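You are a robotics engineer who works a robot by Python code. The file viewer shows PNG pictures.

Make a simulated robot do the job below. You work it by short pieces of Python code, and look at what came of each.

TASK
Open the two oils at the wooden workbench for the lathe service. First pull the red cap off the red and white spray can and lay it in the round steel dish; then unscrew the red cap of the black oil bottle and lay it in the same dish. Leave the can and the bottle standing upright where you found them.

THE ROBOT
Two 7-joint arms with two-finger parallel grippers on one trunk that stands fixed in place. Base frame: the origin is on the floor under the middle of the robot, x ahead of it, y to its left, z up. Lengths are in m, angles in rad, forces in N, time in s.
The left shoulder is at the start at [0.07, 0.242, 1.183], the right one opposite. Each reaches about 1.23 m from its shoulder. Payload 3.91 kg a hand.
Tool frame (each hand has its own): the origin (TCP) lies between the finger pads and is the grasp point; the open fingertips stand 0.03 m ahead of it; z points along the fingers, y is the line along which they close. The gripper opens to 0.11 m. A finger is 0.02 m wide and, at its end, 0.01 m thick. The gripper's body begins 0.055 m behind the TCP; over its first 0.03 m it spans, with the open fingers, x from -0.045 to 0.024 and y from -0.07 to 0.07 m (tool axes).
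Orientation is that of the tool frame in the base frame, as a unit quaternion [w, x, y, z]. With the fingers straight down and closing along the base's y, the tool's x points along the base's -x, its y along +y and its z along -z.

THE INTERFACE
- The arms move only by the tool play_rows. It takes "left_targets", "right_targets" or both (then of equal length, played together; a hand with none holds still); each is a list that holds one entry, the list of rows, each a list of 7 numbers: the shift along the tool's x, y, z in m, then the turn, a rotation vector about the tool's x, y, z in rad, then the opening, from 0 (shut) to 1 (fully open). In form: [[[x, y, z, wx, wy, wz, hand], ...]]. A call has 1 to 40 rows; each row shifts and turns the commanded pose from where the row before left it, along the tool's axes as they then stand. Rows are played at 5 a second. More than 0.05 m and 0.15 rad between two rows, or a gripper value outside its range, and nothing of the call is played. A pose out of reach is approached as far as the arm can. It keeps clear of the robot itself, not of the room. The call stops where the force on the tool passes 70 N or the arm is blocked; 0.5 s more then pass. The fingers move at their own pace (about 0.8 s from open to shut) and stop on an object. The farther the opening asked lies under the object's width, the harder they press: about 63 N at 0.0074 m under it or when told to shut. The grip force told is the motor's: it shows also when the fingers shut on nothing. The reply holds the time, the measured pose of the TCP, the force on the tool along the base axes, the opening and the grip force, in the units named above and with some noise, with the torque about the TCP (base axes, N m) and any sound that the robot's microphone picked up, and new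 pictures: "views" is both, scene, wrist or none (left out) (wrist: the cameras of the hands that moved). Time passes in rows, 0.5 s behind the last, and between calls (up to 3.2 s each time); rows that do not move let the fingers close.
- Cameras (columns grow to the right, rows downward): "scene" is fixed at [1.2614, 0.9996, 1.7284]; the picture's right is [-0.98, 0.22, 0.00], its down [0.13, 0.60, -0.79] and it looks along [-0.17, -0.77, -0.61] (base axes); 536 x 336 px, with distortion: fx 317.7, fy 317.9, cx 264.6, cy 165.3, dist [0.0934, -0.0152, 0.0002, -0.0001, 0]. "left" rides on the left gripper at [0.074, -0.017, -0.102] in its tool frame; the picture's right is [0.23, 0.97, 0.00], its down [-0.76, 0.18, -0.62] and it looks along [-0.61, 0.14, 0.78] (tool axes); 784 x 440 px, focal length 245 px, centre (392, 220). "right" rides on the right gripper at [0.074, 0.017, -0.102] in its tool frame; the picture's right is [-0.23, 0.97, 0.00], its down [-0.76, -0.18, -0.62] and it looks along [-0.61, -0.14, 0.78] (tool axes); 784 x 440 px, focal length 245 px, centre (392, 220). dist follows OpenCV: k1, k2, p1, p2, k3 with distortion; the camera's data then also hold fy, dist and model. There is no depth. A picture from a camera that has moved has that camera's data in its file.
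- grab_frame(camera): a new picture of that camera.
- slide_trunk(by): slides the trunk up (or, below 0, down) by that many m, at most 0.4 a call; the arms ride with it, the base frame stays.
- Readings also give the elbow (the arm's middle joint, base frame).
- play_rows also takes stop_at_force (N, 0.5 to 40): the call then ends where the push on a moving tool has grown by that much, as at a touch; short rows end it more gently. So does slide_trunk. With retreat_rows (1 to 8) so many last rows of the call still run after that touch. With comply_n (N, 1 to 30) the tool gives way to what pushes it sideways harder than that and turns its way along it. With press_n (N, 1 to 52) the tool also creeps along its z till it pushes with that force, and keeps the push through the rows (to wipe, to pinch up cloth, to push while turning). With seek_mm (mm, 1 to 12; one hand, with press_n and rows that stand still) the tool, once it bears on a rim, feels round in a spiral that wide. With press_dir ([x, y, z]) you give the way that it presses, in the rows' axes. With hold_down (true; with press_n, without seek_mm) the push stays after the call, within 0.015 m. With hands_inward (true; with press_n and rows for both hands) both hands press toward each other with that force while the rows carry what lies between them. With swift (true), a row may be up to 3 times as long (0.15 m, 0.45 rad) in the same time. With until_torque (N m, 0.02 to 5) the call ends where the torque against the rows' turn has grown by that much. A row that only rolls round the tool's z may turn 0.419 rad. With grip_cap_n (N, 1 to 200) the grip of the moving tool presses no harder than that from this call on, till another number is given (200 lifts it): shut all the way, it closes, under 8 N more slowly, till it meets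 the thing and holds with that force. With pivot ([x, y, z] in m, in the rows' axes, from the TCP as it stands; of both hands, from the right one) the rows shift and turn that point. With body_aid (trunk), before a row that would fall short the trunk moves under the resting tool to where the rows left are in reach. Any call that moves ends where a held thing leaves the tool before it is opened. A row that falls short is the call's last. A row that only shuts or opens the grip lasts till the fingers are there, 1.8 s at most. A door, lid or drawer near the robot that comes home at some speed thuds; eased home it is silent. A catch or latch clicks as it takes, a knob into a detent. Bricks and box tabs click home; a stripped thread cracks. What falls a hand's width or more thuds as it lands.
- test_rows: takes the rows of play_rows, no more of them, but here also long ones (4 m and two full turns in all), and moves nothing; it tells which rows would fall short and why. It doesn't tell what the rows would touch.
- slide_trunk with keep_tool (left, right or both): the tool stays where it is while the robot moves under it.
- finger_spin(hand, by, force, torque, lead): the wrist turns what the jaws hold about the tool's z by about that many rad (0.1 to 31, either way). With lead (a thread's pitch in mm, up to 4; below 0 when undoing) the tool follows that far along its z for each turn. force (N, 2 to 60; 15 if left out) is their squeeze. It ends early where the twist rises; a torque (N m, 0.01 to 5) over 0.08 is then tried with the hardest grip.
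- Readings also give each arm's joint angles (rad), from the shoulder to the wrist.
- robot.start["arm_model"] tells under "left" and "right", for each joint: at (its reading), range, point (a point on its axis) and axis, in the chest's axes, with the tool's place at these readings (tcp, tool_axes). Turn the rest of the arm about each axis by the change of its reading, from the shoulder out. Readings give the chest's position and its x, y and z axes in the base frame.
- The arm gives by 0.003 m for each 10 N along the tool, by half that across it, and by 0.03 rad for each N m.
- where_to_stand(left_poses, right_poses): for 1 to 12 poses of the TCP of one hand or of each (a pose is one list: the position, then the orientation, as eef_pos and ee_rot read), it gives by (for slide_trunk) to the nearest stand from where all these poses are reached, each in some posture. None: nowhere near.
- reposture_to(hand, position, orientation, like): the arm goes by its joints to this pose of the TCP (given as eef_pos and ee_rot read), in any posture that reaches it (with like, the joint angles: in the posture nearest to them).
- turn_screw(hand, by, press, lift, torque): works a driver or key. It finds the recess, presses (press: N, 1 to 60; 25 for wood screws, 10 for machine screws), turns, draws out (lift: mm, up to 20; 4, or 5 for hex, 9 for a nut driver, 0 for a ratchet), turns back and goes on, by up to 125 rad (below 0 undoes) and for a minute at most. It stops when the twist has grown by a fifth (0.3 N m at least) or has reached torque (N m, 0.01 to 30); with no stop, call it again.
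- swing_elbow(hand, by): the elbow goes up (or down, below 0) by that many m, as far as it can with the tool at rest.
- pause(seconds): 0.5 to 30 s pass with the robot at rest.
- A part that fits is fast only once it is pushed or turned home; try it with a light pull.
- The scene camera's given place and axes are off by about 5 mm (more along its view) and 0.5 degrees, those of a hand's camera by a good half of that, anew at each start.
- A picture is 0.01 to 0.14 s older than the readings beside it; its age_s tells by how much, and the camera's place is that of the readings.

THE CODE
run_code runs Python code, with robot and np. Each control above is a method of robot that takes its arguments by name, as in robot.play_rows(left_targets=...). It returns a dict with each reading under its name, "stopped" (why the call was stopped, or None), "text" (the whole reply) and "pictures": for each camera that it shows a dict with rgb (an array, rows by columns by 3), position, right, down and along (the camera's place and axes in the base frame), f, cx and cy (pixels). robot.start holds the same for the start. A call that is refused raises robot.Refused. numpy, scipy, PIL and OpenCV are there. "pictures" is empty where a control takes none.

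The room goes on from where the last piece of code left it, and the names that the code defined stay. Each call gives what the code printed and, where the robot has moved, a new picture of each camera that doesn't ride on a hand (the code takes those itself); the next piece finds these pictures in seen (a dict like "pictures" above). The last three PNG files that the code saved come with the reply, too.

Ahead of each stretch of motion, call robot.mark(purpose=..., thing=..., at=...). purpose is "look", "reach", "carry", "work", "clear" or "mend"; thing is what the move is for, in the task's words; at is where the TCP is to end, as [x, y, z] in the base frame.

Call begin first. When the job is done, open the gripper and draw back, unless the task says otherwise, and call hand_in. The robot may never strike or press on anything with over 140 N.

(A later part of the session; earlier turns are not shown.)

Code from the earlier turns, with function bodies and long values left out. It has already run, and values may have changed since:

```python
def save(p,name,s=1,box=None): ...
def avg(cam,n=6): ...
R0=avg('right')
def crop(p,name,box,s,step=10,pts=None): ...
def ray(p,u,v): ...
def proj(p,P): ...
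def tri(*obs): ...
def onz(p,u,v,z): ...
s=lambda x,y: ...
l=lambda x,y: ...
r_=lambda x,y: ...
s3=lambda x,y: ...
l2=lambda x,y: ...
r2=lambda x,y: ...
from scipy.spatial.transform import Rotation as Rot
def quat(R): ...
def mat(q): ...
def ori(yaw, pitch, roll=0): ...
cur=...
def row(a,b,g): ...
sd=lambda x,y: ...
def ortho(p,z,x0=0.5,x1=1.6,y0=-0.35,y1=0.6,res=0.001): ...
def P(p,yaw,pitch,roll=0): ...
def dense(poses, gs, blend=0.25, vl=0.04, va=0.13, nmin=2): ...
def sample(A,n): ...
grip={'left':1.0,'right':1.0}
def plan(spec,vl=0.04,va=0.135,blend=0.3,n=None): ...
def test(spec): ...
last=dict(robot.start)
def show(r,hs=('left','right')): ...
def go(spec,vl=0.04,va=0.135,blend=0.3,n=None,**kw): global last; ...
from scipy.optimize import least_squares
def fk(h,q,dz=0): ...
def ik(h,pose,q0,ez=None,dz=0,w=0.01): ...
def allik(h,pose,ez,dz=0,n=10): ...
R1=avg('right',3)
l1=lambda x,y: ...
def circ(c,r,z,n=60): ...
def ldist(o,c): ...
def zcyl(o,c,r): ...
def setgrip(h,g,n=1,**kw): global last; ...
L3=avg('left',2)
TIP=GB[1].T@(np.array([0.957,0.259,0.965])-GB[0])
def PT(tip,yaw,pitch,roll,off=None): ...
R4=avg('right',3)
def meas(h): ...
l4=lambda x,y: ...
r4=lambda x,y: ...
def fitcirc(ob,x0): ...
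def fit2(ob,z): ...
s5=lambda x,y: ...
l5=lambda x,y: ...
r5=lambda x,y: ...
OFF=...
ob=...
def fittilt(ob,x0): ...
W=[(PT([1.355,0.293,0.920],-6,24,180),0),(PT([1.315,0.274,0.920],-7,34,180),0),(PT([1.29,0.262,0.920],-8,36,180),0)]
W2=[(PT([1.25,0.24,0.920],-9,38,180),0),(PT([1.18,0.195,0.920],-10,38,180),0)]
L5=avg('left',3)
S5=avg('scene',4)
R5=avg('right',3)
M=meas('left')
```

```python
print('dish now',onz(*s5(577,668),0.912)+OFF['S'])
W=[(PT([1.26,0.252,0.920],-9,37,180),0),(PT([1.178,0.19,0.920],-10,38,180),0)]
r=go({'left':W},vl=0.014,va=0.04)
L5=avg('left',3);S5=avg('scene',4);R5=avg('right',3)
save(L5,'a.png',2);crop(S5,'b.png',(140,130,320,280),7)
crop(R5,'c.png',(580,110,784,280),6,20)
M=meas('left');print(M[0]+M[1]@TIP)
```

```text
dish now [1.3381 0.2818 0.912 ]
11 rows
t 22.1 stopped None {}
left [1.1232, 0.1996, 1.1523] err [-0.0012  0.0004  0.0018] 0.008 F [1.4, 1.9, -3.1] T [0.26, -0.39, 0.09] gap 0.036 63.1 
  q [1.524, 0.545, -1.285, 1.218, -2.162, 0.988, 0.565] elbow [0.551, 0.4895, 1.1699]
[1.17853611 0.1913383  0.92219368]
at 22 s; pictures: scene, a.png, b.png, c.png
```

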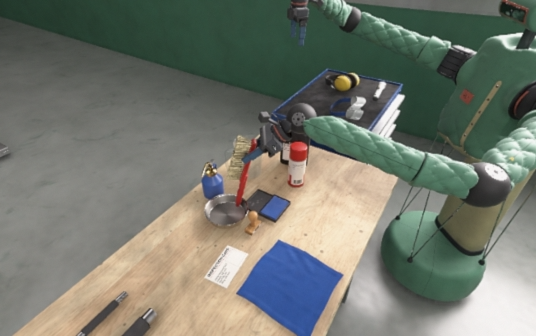

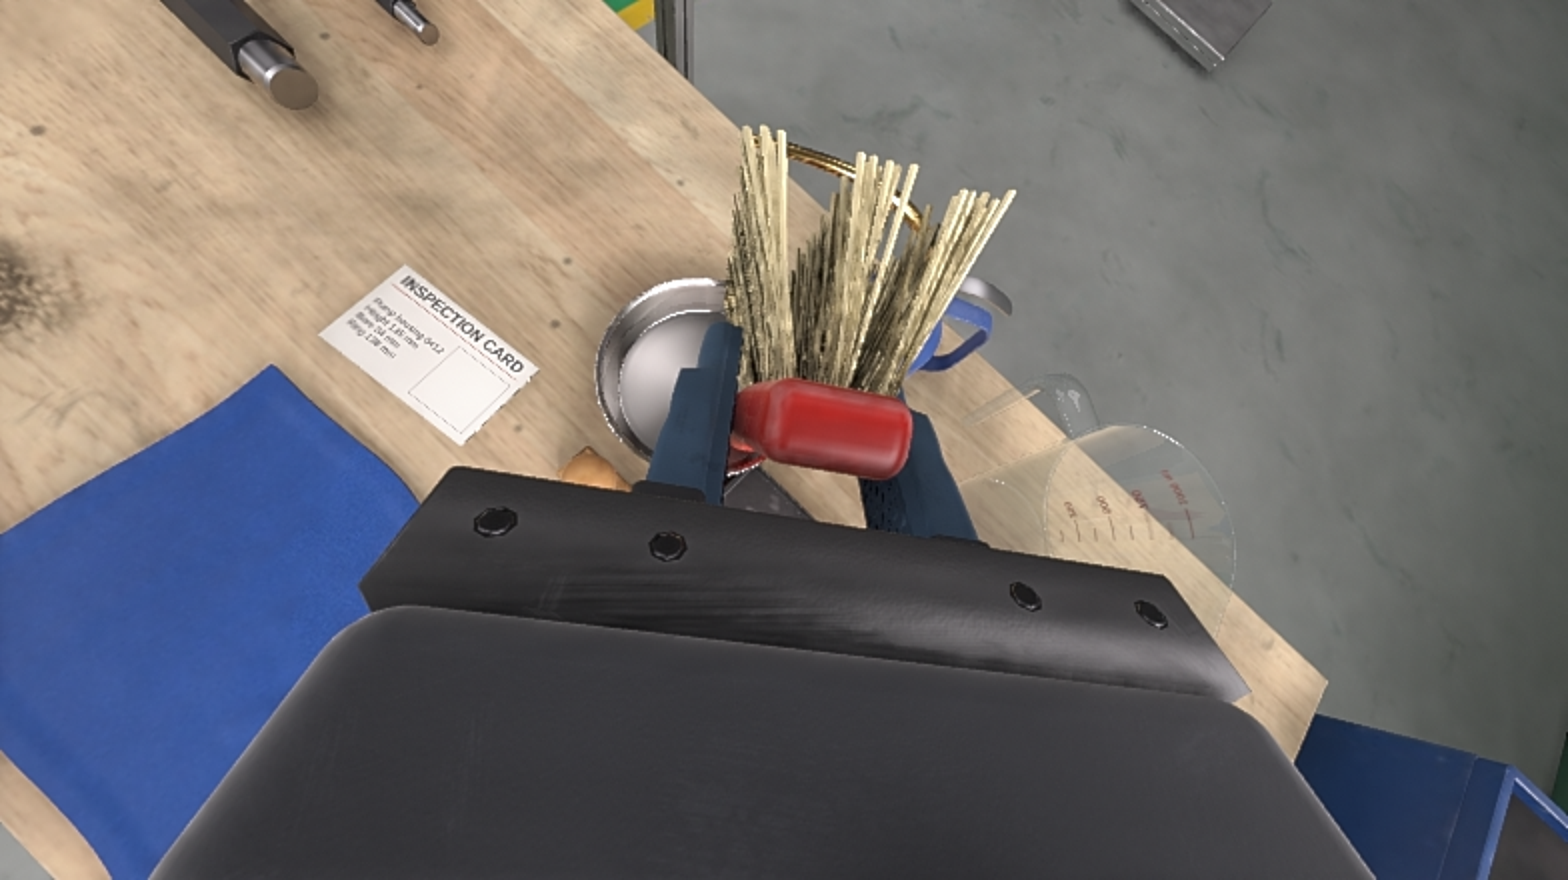

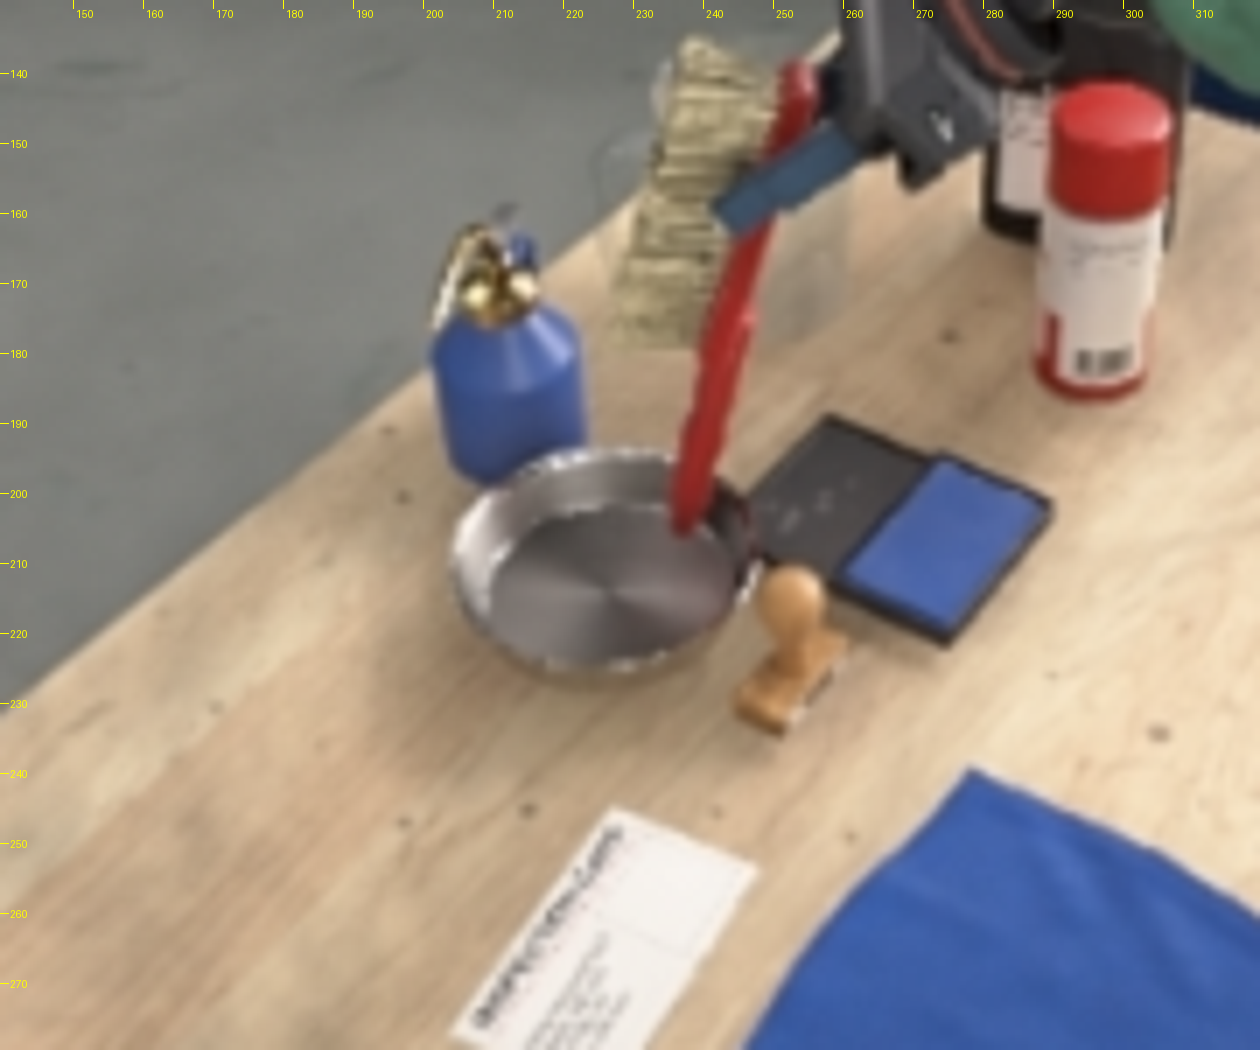

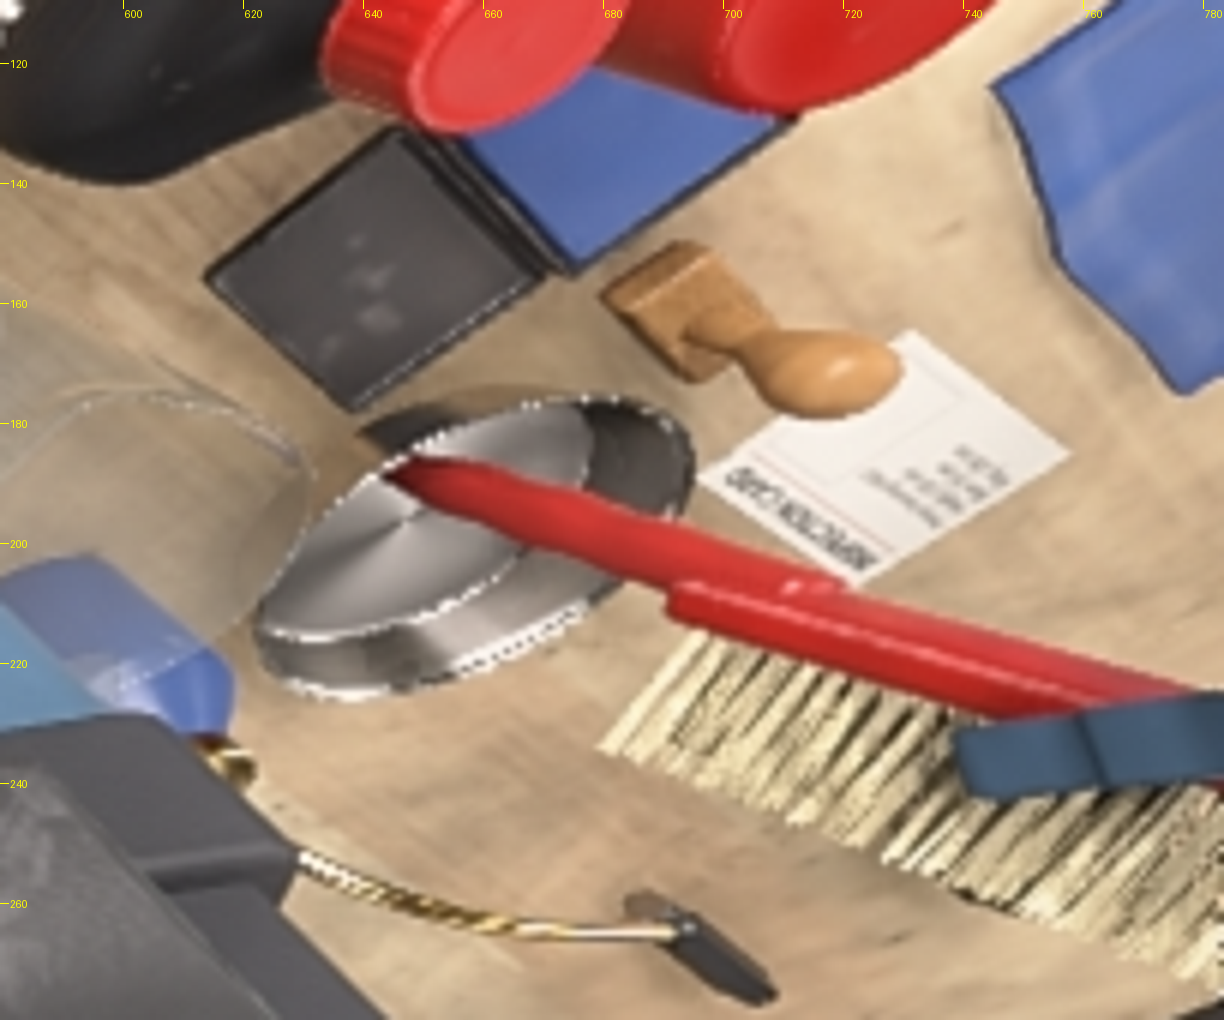

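```python
L6,S6,R6=L5,S5,R5
l6=lambda x,y:(L6,x/2-.5,y/2-.5)
s6=lambda x,y:(S6,140+x/7-.5,130+y/7-.5)
l3=lambda x,y:(L3,x/2-.5,y/2-.5)
ties=[
 [s(696,146),l(252,666),r_(743,460)],
 [s(405,270),l(45,412),r2(842,290),l6(1328,681)],
 [s(345,803),l(990,785),r_(535,625)],
 [s(199,955),l(1108,893),r_(635,712)],
 [s6(969,767),l2(801,455),r_(1061,495)],
 [sd(940,842),r_(864,758),l6(539,370)],
 [sd(755,1100),r_(971,830),l6(405,264)],
 [sd(933,1188),r_(1112,741),l6(318,333)],
 [sd(1106,912),r_(1006,660),l6(462,445)],
 [l1(777,316),l(1090,449),r_(1036,72)],
 [l1(842,170),l(857,92)],
 [l1(439,134),s(500,703),l3(390,241)],
 [l1(958,351),s3(1029,825)],
 [l4(480,421),r4(808,368),l6(293,88)],
 [l4(820,511),sd(487,729),l6(681,183)],
 [sd(843,846),l6(555,324),r_(815,806)],
 [sd(701,859),l6(568,261),r_(767,874)],
 [s(470,108),r2(797,282),l6(1510,768)],
]
def which(p): return 0 if 'dist' in p else 2 if any(p is x for x in RS) else 1
RS=[R0,R1,R4,R6]
def corr(p,x):
    B=np.stack([p['right'],p['down'],p['along']],1);q=dict(p)
    q['position']=p['position']+B@x[:3];B=B@Rot.from_rotvec(x[3:]).as_matrix()
    q['right'],q['down'],q['along']=B.T;return q
def toolcam(p,pose):
    q=dict(p);q['position']=pose[1].T@(p['position']-pose[0])
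    for k in ('right','down','along'):q[k]=pose[1].T@p[k]
    return q
def nomcam(sg):
    al=np.array([-0.606,0.1415*sg,0.7827]);ri=np.array([0.228*sg,0.9737,0]);al/=np.linalg.norm(al);ri-=al*(ri@al);ri/=np.linalg.norm(ri)
    return dict(position=np.array([0.074,-0.017*sg,-0.102]),right=ri,down=np.cross(al,ri),along=al,f=245.,cx=392.,cy=220.)
LT,RT=nomcam(1),nomcam(-1)
# gripper features, symmetric about y=0: (left px -y, left px +y, right px -y, right px +y)
gf=[[(495,521),(1151,613),(452,627),(1133,531)],[(667,546),(1025,596),(583,608),(955,556)]]
tipL=[(613,299),(974,378)];tipR=[(610,379),(976,302)]
X0=np.array([tri(*t)[0] for t in ties])
def res(x):
    c=x[:18].reshape(3,6);X=x[18:18+X0.size].reshape(-1,3);g=x[18+X0.size:].reshape(-1,3);out=[]
    for t,Xi in zip(ties,X):
        for p,u,v in t: out+=list((proj(corr(p,c[which(p)]),Xi)[0]-[u,v])/(0.4 if 'dist' in p else 0.9))
    lt,rt=corr(LT,c[1]),corr(RT,c[2])
    for f,gi in zip(gf,g):
        Q=np.array([gi*[1,-1,1],gi])
        out+=list((np.r_[proj(lt,Q),proj(rt,Q)]-(np.array(f)/2-.5)).ravel()/1.5)
    Q=np.array([[.01,-.055,.03],[.01,.055,.03]])
    out+=list((np.r_[proj(lt,Q),proj(rt,Q)]-(np.array(tipL+tipR)/2-.5)).ravel()/2.5)
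    out+=list((c/np.array([[.005,.005,.01]+[.008]*3,[.003]*3+[.005]*3,[.003]*3+[.005]*3])).ravel())
    return out
sol=least_squares(res,np.r_[np.zeros(18),X0.ravel(),.02,.045,-.06,.02,.025,-.06],x_scale=0.01,loss='soft_l1')
CC=sol.x[:18].reshape(3,6);print(CC.round(4));print(sol.x[18:].reshape(-1,3).round(4));print(np.round(sol.fun,1))
_ray,_proj=ray,proj
def fix(p): return corr(p,CC[which(p)])
def ray(p,u,v): return _ray(fix(p),u,v)
def proj(p,X): return _proj(fix(p),X)
_avg=avg
def avg(cam,n=3):
    p=_avg(cam,n)
    if cam=='right':RS.append(p)
    return p
ob=[l1(503,140),l1(464,385),l1(645,190),l1(619,340),s(630,500),s(781,500),s(612,730),s(757,720),r_(760,272),r_(890,292),r_(820,495),l(820,572),l(890,503),l3(455,245),l3(420,480),l3(615,290),l3(585,480)]
so=least_squares(lambda x:[ldist(o,x[:2])-x[2] for o in ob],[.93,.088,.028]);print('can',so.x,so.fun.round(4));CAN=so.x
print('base',zcyl(l1(580,113),CAN,CAN[2]),'cap bottom',zcyl(l1(535,411),CAN,CAN[2]),zcyl(s(700,553),CAN,CAN[2]),zcyl(r_(840,335),CAN,CAN[2]))
print('ccap',tri(s(710,415),r_(990,418)))
print('dish',onz(*s6(608,592),0.912),'dish0',onz(*sd(352,947),0.912))
print('stamp',tri(s(298,1040),r_(950,688),l3(647,405)),proj(L3,[1.139,.286,.975]))
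print('bottle base R',[onz(*r_(*p),0.902) for p in [(385,187),(235,430),(300,300)]])
print('bottle base L',[onz(*l(*p),0.902) for p in [(668,297),(720,320),(762,362),(760,420),(700,525)]])
```

```text
[[ 0.0015 -0.0007 -0.0023 -0.0061  0.0006 -0.0042]
 [-0.0041 -0.0001 -0.0019 -0.0015  0.003   0.0058]
 [-0.002  -0.001  -0.0004  0.0003  0.0019 -0.0016]]
[[ 0.898  -0.034   1.1239]
 [ 0.9625 -0.3245  0.8939]
 [ 1.0845  0.1061  0.9023]
 [ 1.1599  0.1826  0.9029]
 [ 1.0682  0.3567  0.9008]
 [ 1.2325  0.3415  0.8991]
 [ 1.3122  0.4401  0.9   ]
 [ 1.254   0.4881  0.8992]
 [ 1.1741  0.3884  0.899 ]
 [ 0.8459  0.1664  0.9638]
 [ 0.7434  0.0804  0.958 ]
 [ 1.0016  0.051   0.8981]
 [ 0.9175  0.5204  0.9027]
 [ 1.4434  0.5236  0.914 ]
 [ 1.409   0.2395  0.8959]
 [ 1.2708  0.333   0.8968]
 [ 1.326   0.3268  0.8972]
 [ 0.9152 -0.369   0.9638]
 [ 0.0243  0.0446 -0.0639]
 [ 0.0242  0.0246 -0.0639]]
[ 0.7 -0.9  0.4 -0.6 -0.   0.9 -0.5  0.1  0.2 -0.8  0.2  0.9  0.1  0.3
 -0.4  0.  -0.2 -0.6  0.4  0.  -0.1 -0.2  0.5 -0.1 -0.1  0.   0.4  0.3
 -0.7  0.4  0.   0.1  0.4  0.  -0.2 -0.1 -0.  -0.5 -0.2 -0.1 -0.2 -0.2
 -0.2  0.1 -0.5 -0.1  0.   0.1 -0.1  0.6 -0.  -0.1 -0.3  0.  -0.2  0.1
 -0.4 -0.8 -0.2  0.9  0.6 -0.6  0.4 -0.  -1.1  1.3  0.6 -0.  -0.1 -0.1
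 -0.5 -0.   0.   0.  -0.  -0.   0.7 -0.6 -0.1 -0.3 -0.6  0.5  0.9 -0.6
  0.3  0.4 -0.3  0.2  0.1  0.1  0.1 -0.   0.1  0.2  0.1 -0.  -0.  -0.3
 -0.1 -0.4 -0.1  0.7 -0.2  0.7  0.   0.5  0.   0.1 -0.1  0.2 -0.1 -0.1
  0.  -0.2 -0.  -0.1 -0.1  0.  -0.1  0.1 -0.1 -0.   0.4  0.1 -0.2 -0.7
  0.4 -0.2 -0.1 -0.1  0.3 -0.1 -0.2 -0.8  0.1 -0.5 -1.4 -0.  -0.6 -0.3
  0.6  1.2 -0.7 -0.3 -0.1  0.1  0.4 -0.3]
can [0.92845428 0.09418739 0.03211172] [-0.0005 -0.0002  0.0007  0.0003 -0.0016 -0.0007 -0.0002 -0.0012 -0.0009
 -0.001   0.0019  0.0018  0.0012 -0.0005 -0.0007  0.0005  0.0009]
base [0.8991 0.0811 0.8997] cap bottom [0.8987 0.0822 1.0299] [0.9393 0.1244 1.0271] [0.9035 0.074  1.0282]
ccap (array([0.9276, 0.0931, 1.072 ]), [0.0009, 0.0009])
dish [1.2194 0.2211 0.912 ] dish0 [1.4534 0.3494 0.912 ]
stamp (array([1.1384, 0.2887, 0.9583]), [0.0003, 0.0002, 0.0004]) [[320.26189317 209.93624731]]
bottle base R [array([ 0.8414, -0.0266,  0.902 ]), array([ 0.9337, -0.078 ,  0.902 ]), array([ 0.8796, -0.0558,  0.902 ])]
bottle base L [array([ 0.8432, -0.0265,  0.902 ]), array([ 0.8479, -0.0063,  0.902 ]), array([0.8622, 0.009 , 0.902 ]), array([0.8894, 0.0043, 0.902 ]), array([ 0.9502, -0.0325,  0.902 ])]
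at 22 s; pictures: none, as the robot has not moved
```

```python
DISH0=np.array([1.454,0.347])
PK=np.array([0.815,0.32,0.951])
Wp=[(PT([1.185,0.196,0.935],-10,38,180),0),(PT([1.175,0.20,1.0],-10,36,180),0),(P([1.03,0.27,1.21],-3,36,-130),0),(P([0.87,0.32,1.10],14,36,-35),0),(P(PK+[0,0,0.05],20,36),0),(P(PK+[0,0,0.006],20,36),0)]
Wc=[(P(PK+[0,0,0.09],20,40),.8),(P([0.87,0.27,1.13],-10,70,-60),.8),(P([0.928,0.14,1.12],-88,45,180),.8),(P([0.928,0.10,1.062],-88,45,180),.8)]
test({'left':Wp+Wc})
pl=plan({'left':Wp})['left']
for p in pl[1]: print(p[0].round(3),(p[0]+p[1]@TIP).round(3))
for nm,po in [('can',P([.92,.096,.965],-12,12,180)),('bottle',P([.875,-.022,.99],-28,12,180))]:
    print(nm);allik('right',po,1.2)
for sg in (1,-1):
    test({'right':[(P([0.74,-0.12,1.25],-5,50,sg*100),.8),(P([0.79,0.12,1.04],-12,15,sg*175),.8),(P([.85,.111,.98],-12,12,180),.8),(P([.92,.096,.965],-12,12,180),.8),(P([.80,.12,.98],-15,12,180),.8),(P([.79,.025,1.0],-28,12,180),.8),(P([.875,-.022,.99],-28,12,180),.8)]})
print(np.degrees(Rot.from_matrix(ori(20,36).T@ori(-88,45,180)).magnitude()),np.degrees(Rot.from_matrix(cur['right'][1].T@ori(-12,12,180)).as_rotvec()))
```

```text
every row is in reach
[1.125 0.202 1.163] [1.179 0.193 0.933]
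[1.123 0.207 1.189] [1.18  0.197 0.959]
[1.113 0.212 1.216] [1.174 0.207 0.988]
[1.101 0.22  1.225] [1.165 0.23  0.997]
[1.087 0.229 1.223] [1.156 0.261 0.998]
[1.074 0.239 1.22 ] [1.148 0.291 1.001]
[1.06  0.249 1.217] [1.141 0.32  1.006]
[1.047 0.258 1.214] [1.135 0.347 1.013]
[1.033 0.267 1.21 ] [1.13  0.372 1.021]
[1.019 0.273 1.202] [1.123 0.393 1.026]
[1.005 0.278 1.193] [1.115 0.41  1.03 ]
[0.991 0.282 1.183] [1.108 0.425 1.035]
[0.977 0.286 1.174] [1.102 0.438 1.041]
[0.964 0.291 1.164] [1.096 0.448 1.047]
[0.95  0.295 1.155] [1.091 0.456 1.054]
[0.936 0.299 1.145] [1.086 0.462 1.061]
[0.922 0.304 1.136] [1.082 0.465 1.069]
[0.908 0.308 1.126] [1.077 0.466 1.075]
[0.894 0.313 1.116] [1.073 0.464 1.082]
[0.88  0.317 1.106] [1.068 0.46  1.086]
[0.866 0.319 1.091] [1.062 0.452 1.082]
[0.853 0.32  1.07 ] [1.057 0.441 1.069]
[0.84  0.32  1.047] [1.051 0.428 1.052]
[0.828 0.32  1.023] [1.045 0.415 1.032]
[0.818 0.32  0.996] [1.039 0.404 1.006]
[0.815 0.32  0.97 ] [1.038 0.401 0.981]
[0.815 0.32  0.957] [1.037 0.401 0.968]
can
    [ 1.64  0.19 -1.99  1.6   0.26 -1.52 -1.17] [ 0.62 -0.31  1.2 ]
    [ 1.67  0.18 -2.02  1.6  -2.86  1.51  2.  ] [ 0.62 -0.31  1.21]
    [ 1.07  0.22 -1.26  1.6   2.86  1.51  1.37] [ 0.56 -0.33  0.93]
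bottle
    [ 1.64  0.34 -1.93  1.77  0.31 -1.81 -1.15] [ 0.6  -0.39  1.2 ]
    [ 1.64  0.34 -1.93  1.77 -2.83  1.81  1.99] [ 0.6  -0.39  1.2 ]
    [ 1.08  0.36 -1.25  1.77  2.86  1.81  1.4 ] [ 0.54 -0.4   0.94]
every row is in reach
right hand would fall short: row 1, 2, 3, 4, 5, 6, 7 (row 1: joint 7 at its end (1 is at the shoulder); short by 0.122 m and 0.82 rad; another posture of the arm reaches the last pose; with body_aid the robot looks for a place from which the rows are in reach)
116.60769615097271 [ 107.17884227   11.26495025 -132.35484756]
at 22 s; pictures: scene
```

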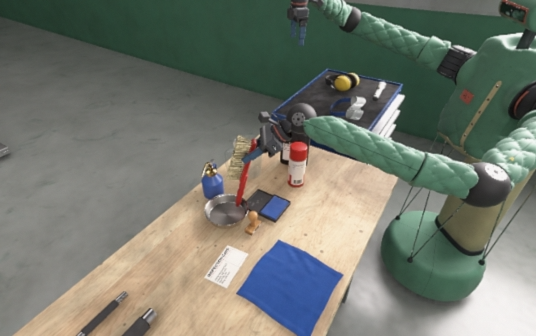

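```python
Wp=[(PT([1.186,0.197,0.935],-10,38,180),0),(PT([1.178,0.20,1.015],-10,36,180),0),(P([1.03,0.27,1.225],-3,36,-130),0),(P([0.87,0.32,1.10],14,36,-35),0),(P(PK+[0,0,0.05],20,36),0),(P(PK+[0,0,0.007],20,36),0)]
robot.mark(purpose='carry',thing='wire brush, set aside till the dish goes back',at=PK.tolist())
r=go({'left':Wp})
if not r['stopped']:
    r=go({'left':[(P(PK+[0,0,-0.001],20,36),0)]},n=4,stop_at_force=3)
S7=avg('scene',3);L7=avg('left',2)
save(L7,'a.png',2);save(S7,'b.png',3)
```

```text
27 rows
t 28.1 stopped None {}
left [0.8138, 0.3196, 0.9602] err [-0.0012 -0.0004  0.0022] 0.004 F [1.0, -0.2, -1.6] T [-0.03, 0.17, -0.04] gap 0.036 62.7 
  q [1.737, 0.976, -1.986, 2.063, -2.615, 1.288, -1.408] elbow [0.4023, 0.6718, 1.2211]
4 rows
t 29.8 stopped stopped in row 4 (left hand): the force on the tool changed by as much as was asked; the commanded pose now lies on the row's line, as far along as the tool got {}
left [0.8142, 0.3213, 0.9527] err [-0.0008  0.0013  0.0027] 0.007 F [-0.4, -0.2, -1.3] T [0.0, 0.03, 0.0] gap 0.036 63.4 
  q [1.735, 0.969, -2.004, 2.059, -2.635, 1.285, -1.389] elbow [0.3993, 0.6684, 1.2233]
time_s: 29.8
left_eef_pos: [0.8142, 0.3213, 0.9527]
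left_ee_rot: [0.45, -0.156, 0.876, 0.08]
left_force: [-0.4, -0.2, -1.3]
left_wrist_torque: [0.0, 0.03, 0.0]
left_finger_gap: 0.036
left_grasp_force: 63.4
left_joint angles: [1.735, 0.969, -2.004, 2.059, -2.635, 1.285, -1.389]
left_elbow: [0.3993, 0.6684, 1.2233]
right_eef_pos: [0.8139, -0.3549, 1.334]
right_ee_rot: [0.0, 0.0, 1.0, 0.0]
right_force: [0.4, -0.4, -1.1]
right_wrist_torque: [-0.01, 0.02, -0.01]
right_finger_gap: 0.1101
right_grasp_force: 0.0
right_joint angles: [1.881, 0.836, -1.36, 1.485, -1.389, 2.016, -2.428]
right_elbow: [0.4362, -0.6209, 1.309]
left joints allow a turn about the tool's z of: [1.92, -4.887]
trunk travel left (down, up): [-0.628, 0.312]
chest position: [0.0111, -0.0002, 1.1818]
chest axes: [[1.0, 0.0, -0.0098], [0.0, 1.0, 0.0], [0.0098, 0.0, 1.0]]
stopped in row 4 (left hand): the force on the tool changed by as much as was asked; the commanded pose now lies on the row's line, as far along as the tool got
at 30 s; pictures: scene, a.png, b.png
```

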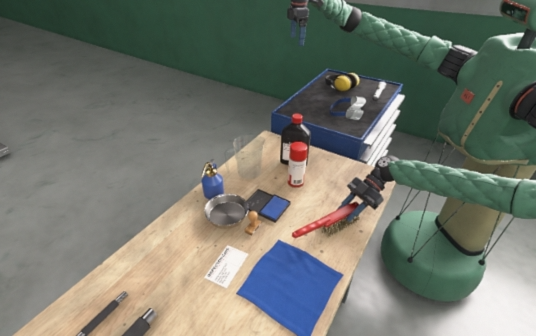

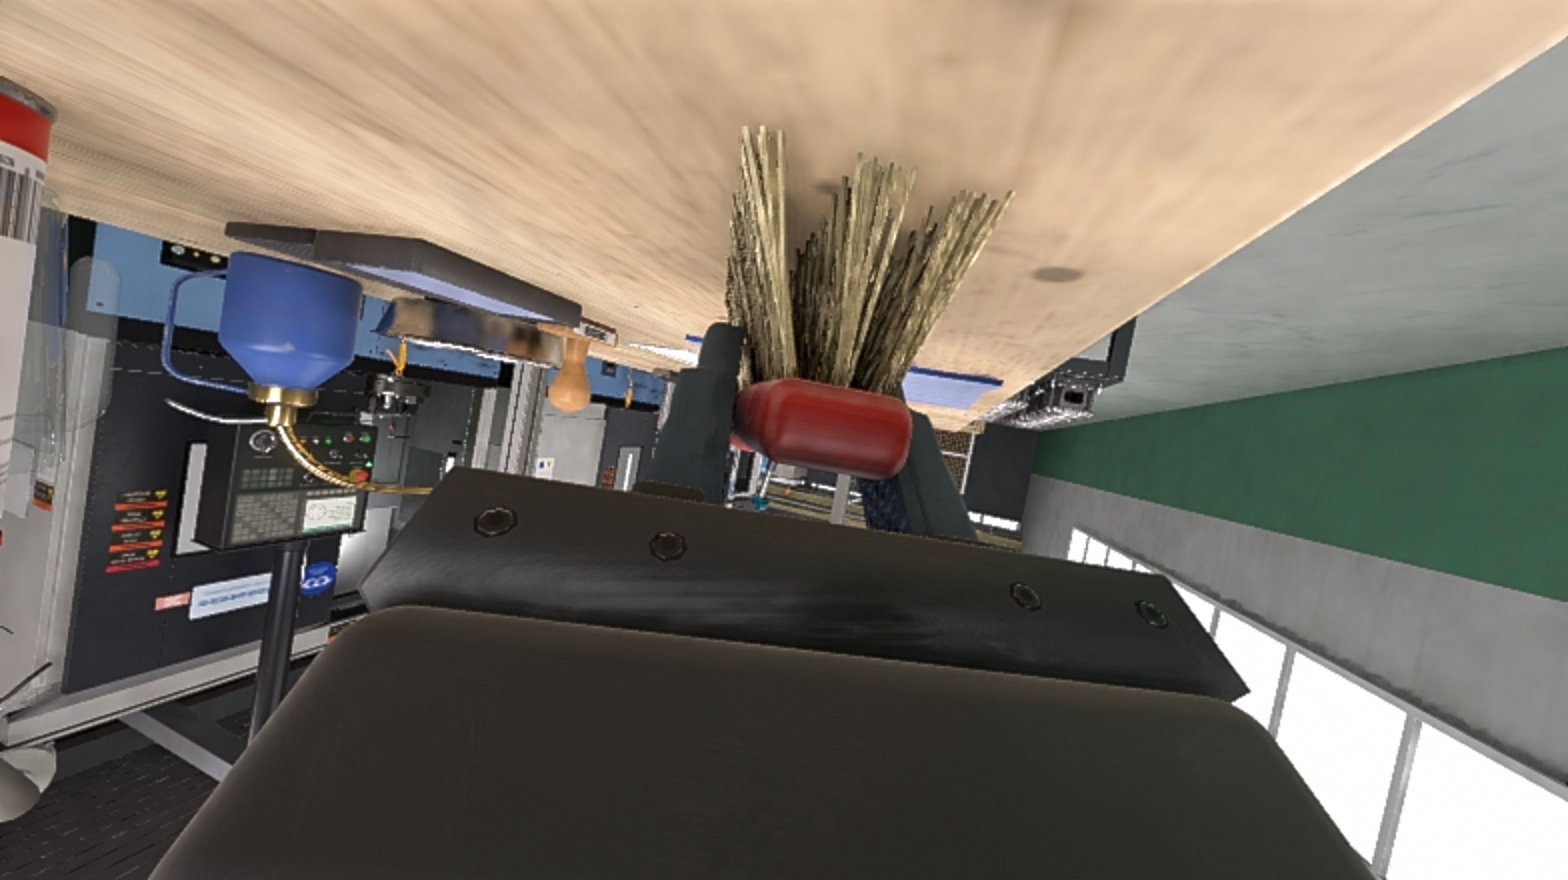

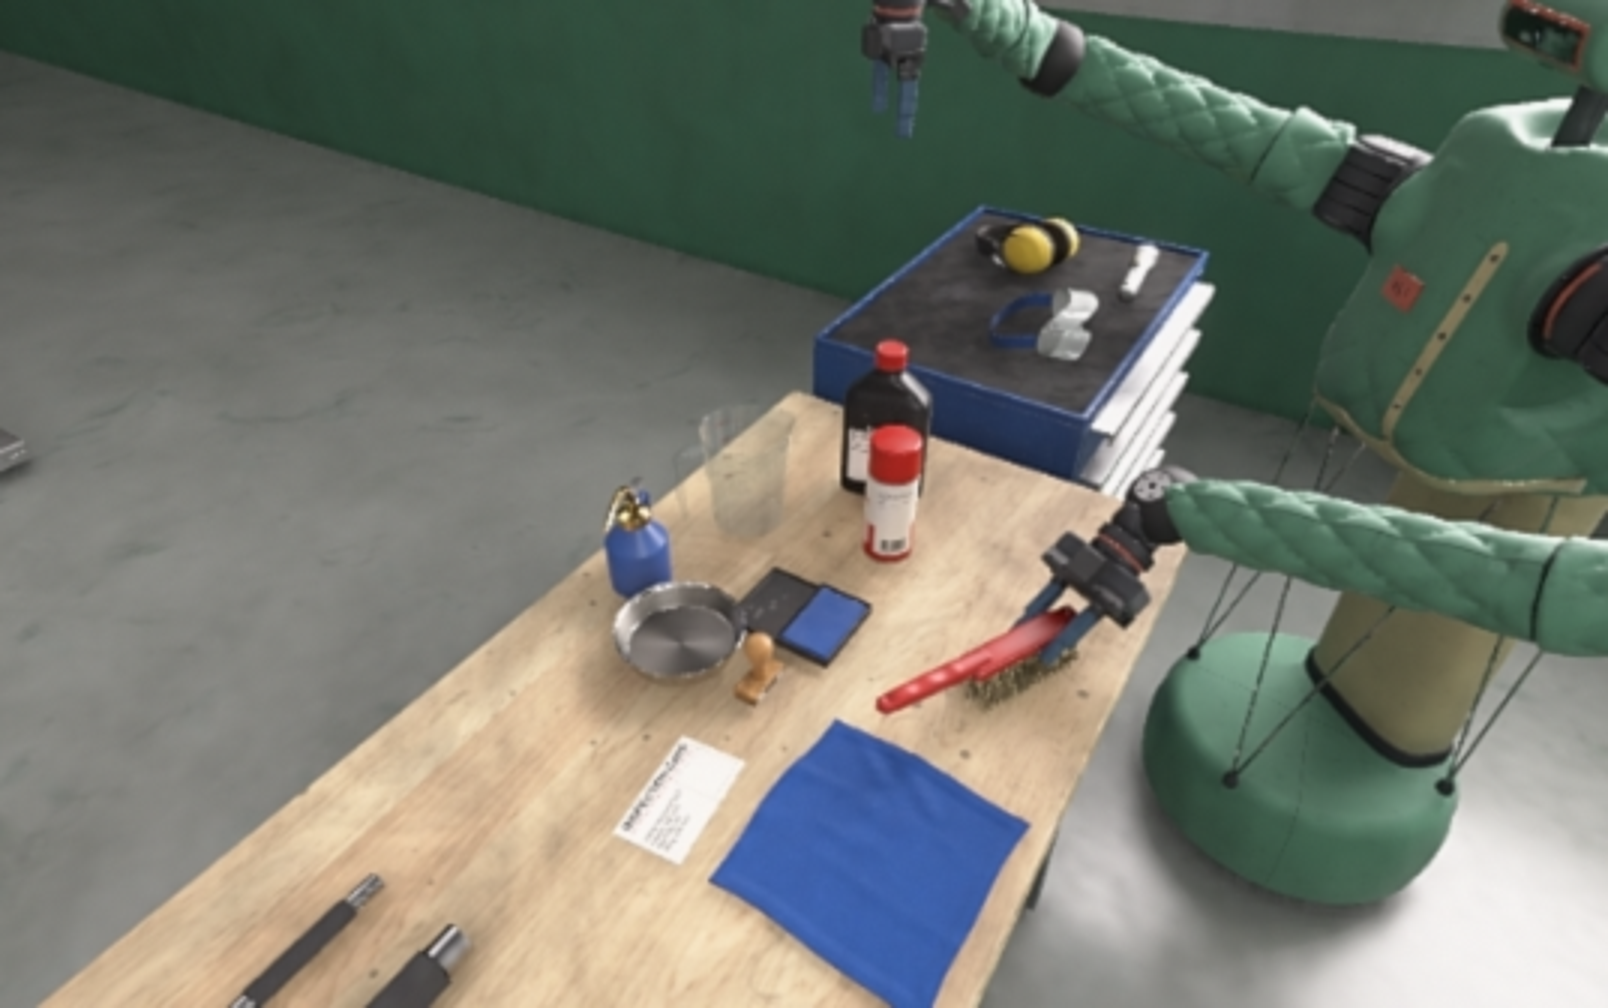

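```python
PKm=meas('left')
cur['left']=P([0.815,0.32,0.9525],20,36)
def go(spec,vl=0.04,va=0.135,blend=0.3,n=None,**kw):
    global last
    pl=plan(spec,vl,va,blend,n);N=len(next(iter(pl.values()))[0]);st=dict(cur)
    for i in range(0,N,40):
        r=robot.play_rows(**{h+'_targets':[pl[h][0][i:i+40]] for h in pl},**kw)
        j=min(i+40,N)-1
        for h in pl: cur[h]=pl[h][1][j];grip[h]=float(pl[h][2][j])
        last=r
        if r['stopped']: break
    print(N,'rows');show(r,list(pl))
    if r['stopped']:
        for h in pl:
            A,_=dense([st[h]]+pl[h][1],[0]*(N+1),0);k=np.argmin(np.linalg.norm(A[:,:3]-r[h+'_eef_pos'],axis=1))
            cur[h]=(A[k,:3].copy(),Rot.from_quat(A[k,3:7]).as_matrix())
    return r
def boxpts(x,y,z,n=5): return np.array(np.meshgrid(np.linspace(*x,n),np.linspace(*y,n+2),np.linspace(*z,n))).reshape(3,-1).T
def gpts(h,pose,g):
    w=g*0.055;cy=-0.017 if h=='left' else 0.017
    sp=Rot.random(60,random_state=1).apply([0,0,1])
    Q=np.r_[boxpts((-.01,.01),(w,w+.012),(-.0,.03),3),boxpts((-.01,.01),(-w-.012,-w),(0,.03),3),boxpts((-.011,.011),(w,w+.02),(-.055,0),3),boxpts((-.011,.011),(-w-.02,-w),(-.055,0),3),boxpts((-.046,.028),(-.067,.067),(-.105,-.055)),sp*0.025+[.078,cy,-.11],sp*0.05+[0,0,-.19],sp*0.045+[0,0,-.13]]
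    return pose[0]+Q@pose[1].T
def dcyl(Q,c,r,z1):
    a=np.linalg.norm(Q[:,:2]-c,axis=1)-r;b=Q[:,2]-z1
    return (np.hypot(np.maximum(a,0),np.maximum(b,0))+np.minimum(np.maximum(a,b),0)).min()
def dbox(Q,c,yaw,hx,hy,z1):
    y=np.radians(yaw);v=Q[:,:2]-c;d=np.c_[abs(v@[np.cos(y),np.sin(y)])-hx,abs(v@[-np.sin(y),np.cos(y)])-hy,Q[:,2]-z1]
    return (np.linalg.norm(np.maximum(d,0),axis=1)+np.minimum(d.max(1),0)).min()
SP=np.array([[1.255,.09,1.03],[1.26,.11,1.055],[1.266,.135,1.07],[1.272,.16,1.078],[1.278,.18,1.08],[1.283,.203,1.081]])
from scipy.spatial.distance import cdist
DISH=np.array([1.219,.219]);BOT=np.array([.898,-.034])
def clear(h,pose,g):
    Q=gpts(h,pose,g);rim=circ(DISH,.074,.937)
    return dict(can=dcyl(Q,CAN[:2],.032,1.073),bottle=dbox(Q,BOT,-29,.055,.028,1.08),bcap=dcyl(Q,BOT,.02,1.124),jug=dcyl(Q,[1.097,-.012],.07,1.06),stamp=dcyl(Q,[1.138,.289],.015,.974),spout=cdist(Q,SP).min()-.004,oiler=dcyl(Q,[1.253,.081],.04,1.0),rim=cdist(Q,rim).min(),table=Q[:,2].min()-.899)
def check(spec,**kw):
    pl=plan(spec,**kw)
    for h in pl:
        cs=[clear(h,p,g) for p,g in zip(pl[h][1],pl[h][2])]
        print(h,len(cs),{k:(round(float(min(c[k] for c in cs)),3),int(np.argmin([c[k] for c in cs]))) for k in cs[0]})
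    N=len(cs);f=lambda h,i:gpts(h,pl[h][1][i],pl[h][2][i]) if h in pl else gpts(h,cur[h],max(grip[h],last[h+'_finger_gap']/.11))
    d=[cdist(f('left',i),f('right',i)).min() for i in range(N)];print('hands',round(min(d),3),np.argmin(d))
    if N<=40: print(robot.test_rows(**{h+'_targets':[pl[h][0]] for h in pl})['text'])
WL=[(P(PK+[-0.005,0,0.09],20,38),.7),(P([0.875,0.29,1.12],-10,70,-60),.8),(P([0.928,0.165,1.115],-88,45,180),.8)]
WR=[(P([0.735,-0.14,1.26],-5,50,100),.9),(P([0.77,0.09,1.06],-12,16,170),.8),(P([.84,.113,.975],-12,13,180),.8)]
check({'left':WL,'right':WR})
```

```text
left 30 {'can': (0.039, 29), 'bottle': (0.12, 29), 'bcap': (0.15, 29), 'jug': (0.125, 29), 'stamp': (0.203, 29), 'spout': (0.276, 29), 'oiler': (0.253, 29), 'rim': (0.226, 29), 'table': (0.036, 0)}
right 30 {'can': (0.042, 29), 'bottle': (0.034, 28), 'bcap': (0.074, 29), 'jug': (0.176, 29), 'stamp': (0.271, 29), 'spout': (0.379, 29), 'oiler': (0.339, 29), 'rim': (0.271, 29), 'table': (0.044, 29)}
hands 0.069 26
every row is in reach
at 30 s; pictures: scene
```

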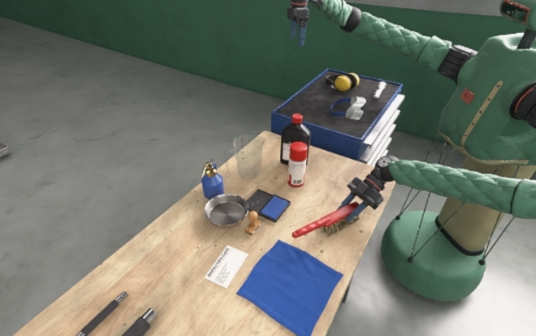

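```python
robot.mark(purpose='clear',thing='wire brush',at=cur['left'][0].tolist())
setgrip('left',0.6)
robot.mark(purpose='reach',thing='red and white spray can and its red cap',at=[0.92,0.096,0.965])
r=go({'left':WL,'right':WR})
S8=avg('scene',3);L8=avg('left',3);R8=avg('right',3)
save(L8,'a.png',2);save(S8,'b.png',3);save(R8,'c.png',2)
```

```text
t 30.3 stopped None {}
left [0.8144, 0.3216, 0.9522] err [-0.0006  0.0016 -0.0003] 0.007 F [-0.3, -0.1, 0.7] T [0.0, -0.04, -0.01] gap 0.0656 0.0 
  q [1.735, 0.969, -2.004, 2.059, -2.635, 1.283, -1.389] elbow [0.3993, 0.6684, 1.2233]
30 rows
t 37.5 stopped None {}
left [0.9283, 0.1644, 1.1135] err [ 0.0003 -0.0006 -0.0015] 0.006 F [0.2, 0.0, 0.2] T [0.0, -0.03, 0.0] gap 0.0874 0.0 
  q [1.616, 0.73, -1.494, 1.4, -0.946, 1.178, -0.963] elbow [0.501, 0.5729, 1.2048]
right [0.8393, 0.114, 0.9757] err [-0.0007  0.001   0.0007] 0.002 F [0.2, -0.2, -0.6] T [0.01, -0.03, 0.01] gap 0.089 0.0 
  q [1.772, 0.138, -2.096, 1.778, -2.745, 1.628, 2.128] elbow [0.6021, -0.2824, 1.2724]
at 38 s; pictures: scene, a.png, b.png, c.png
```

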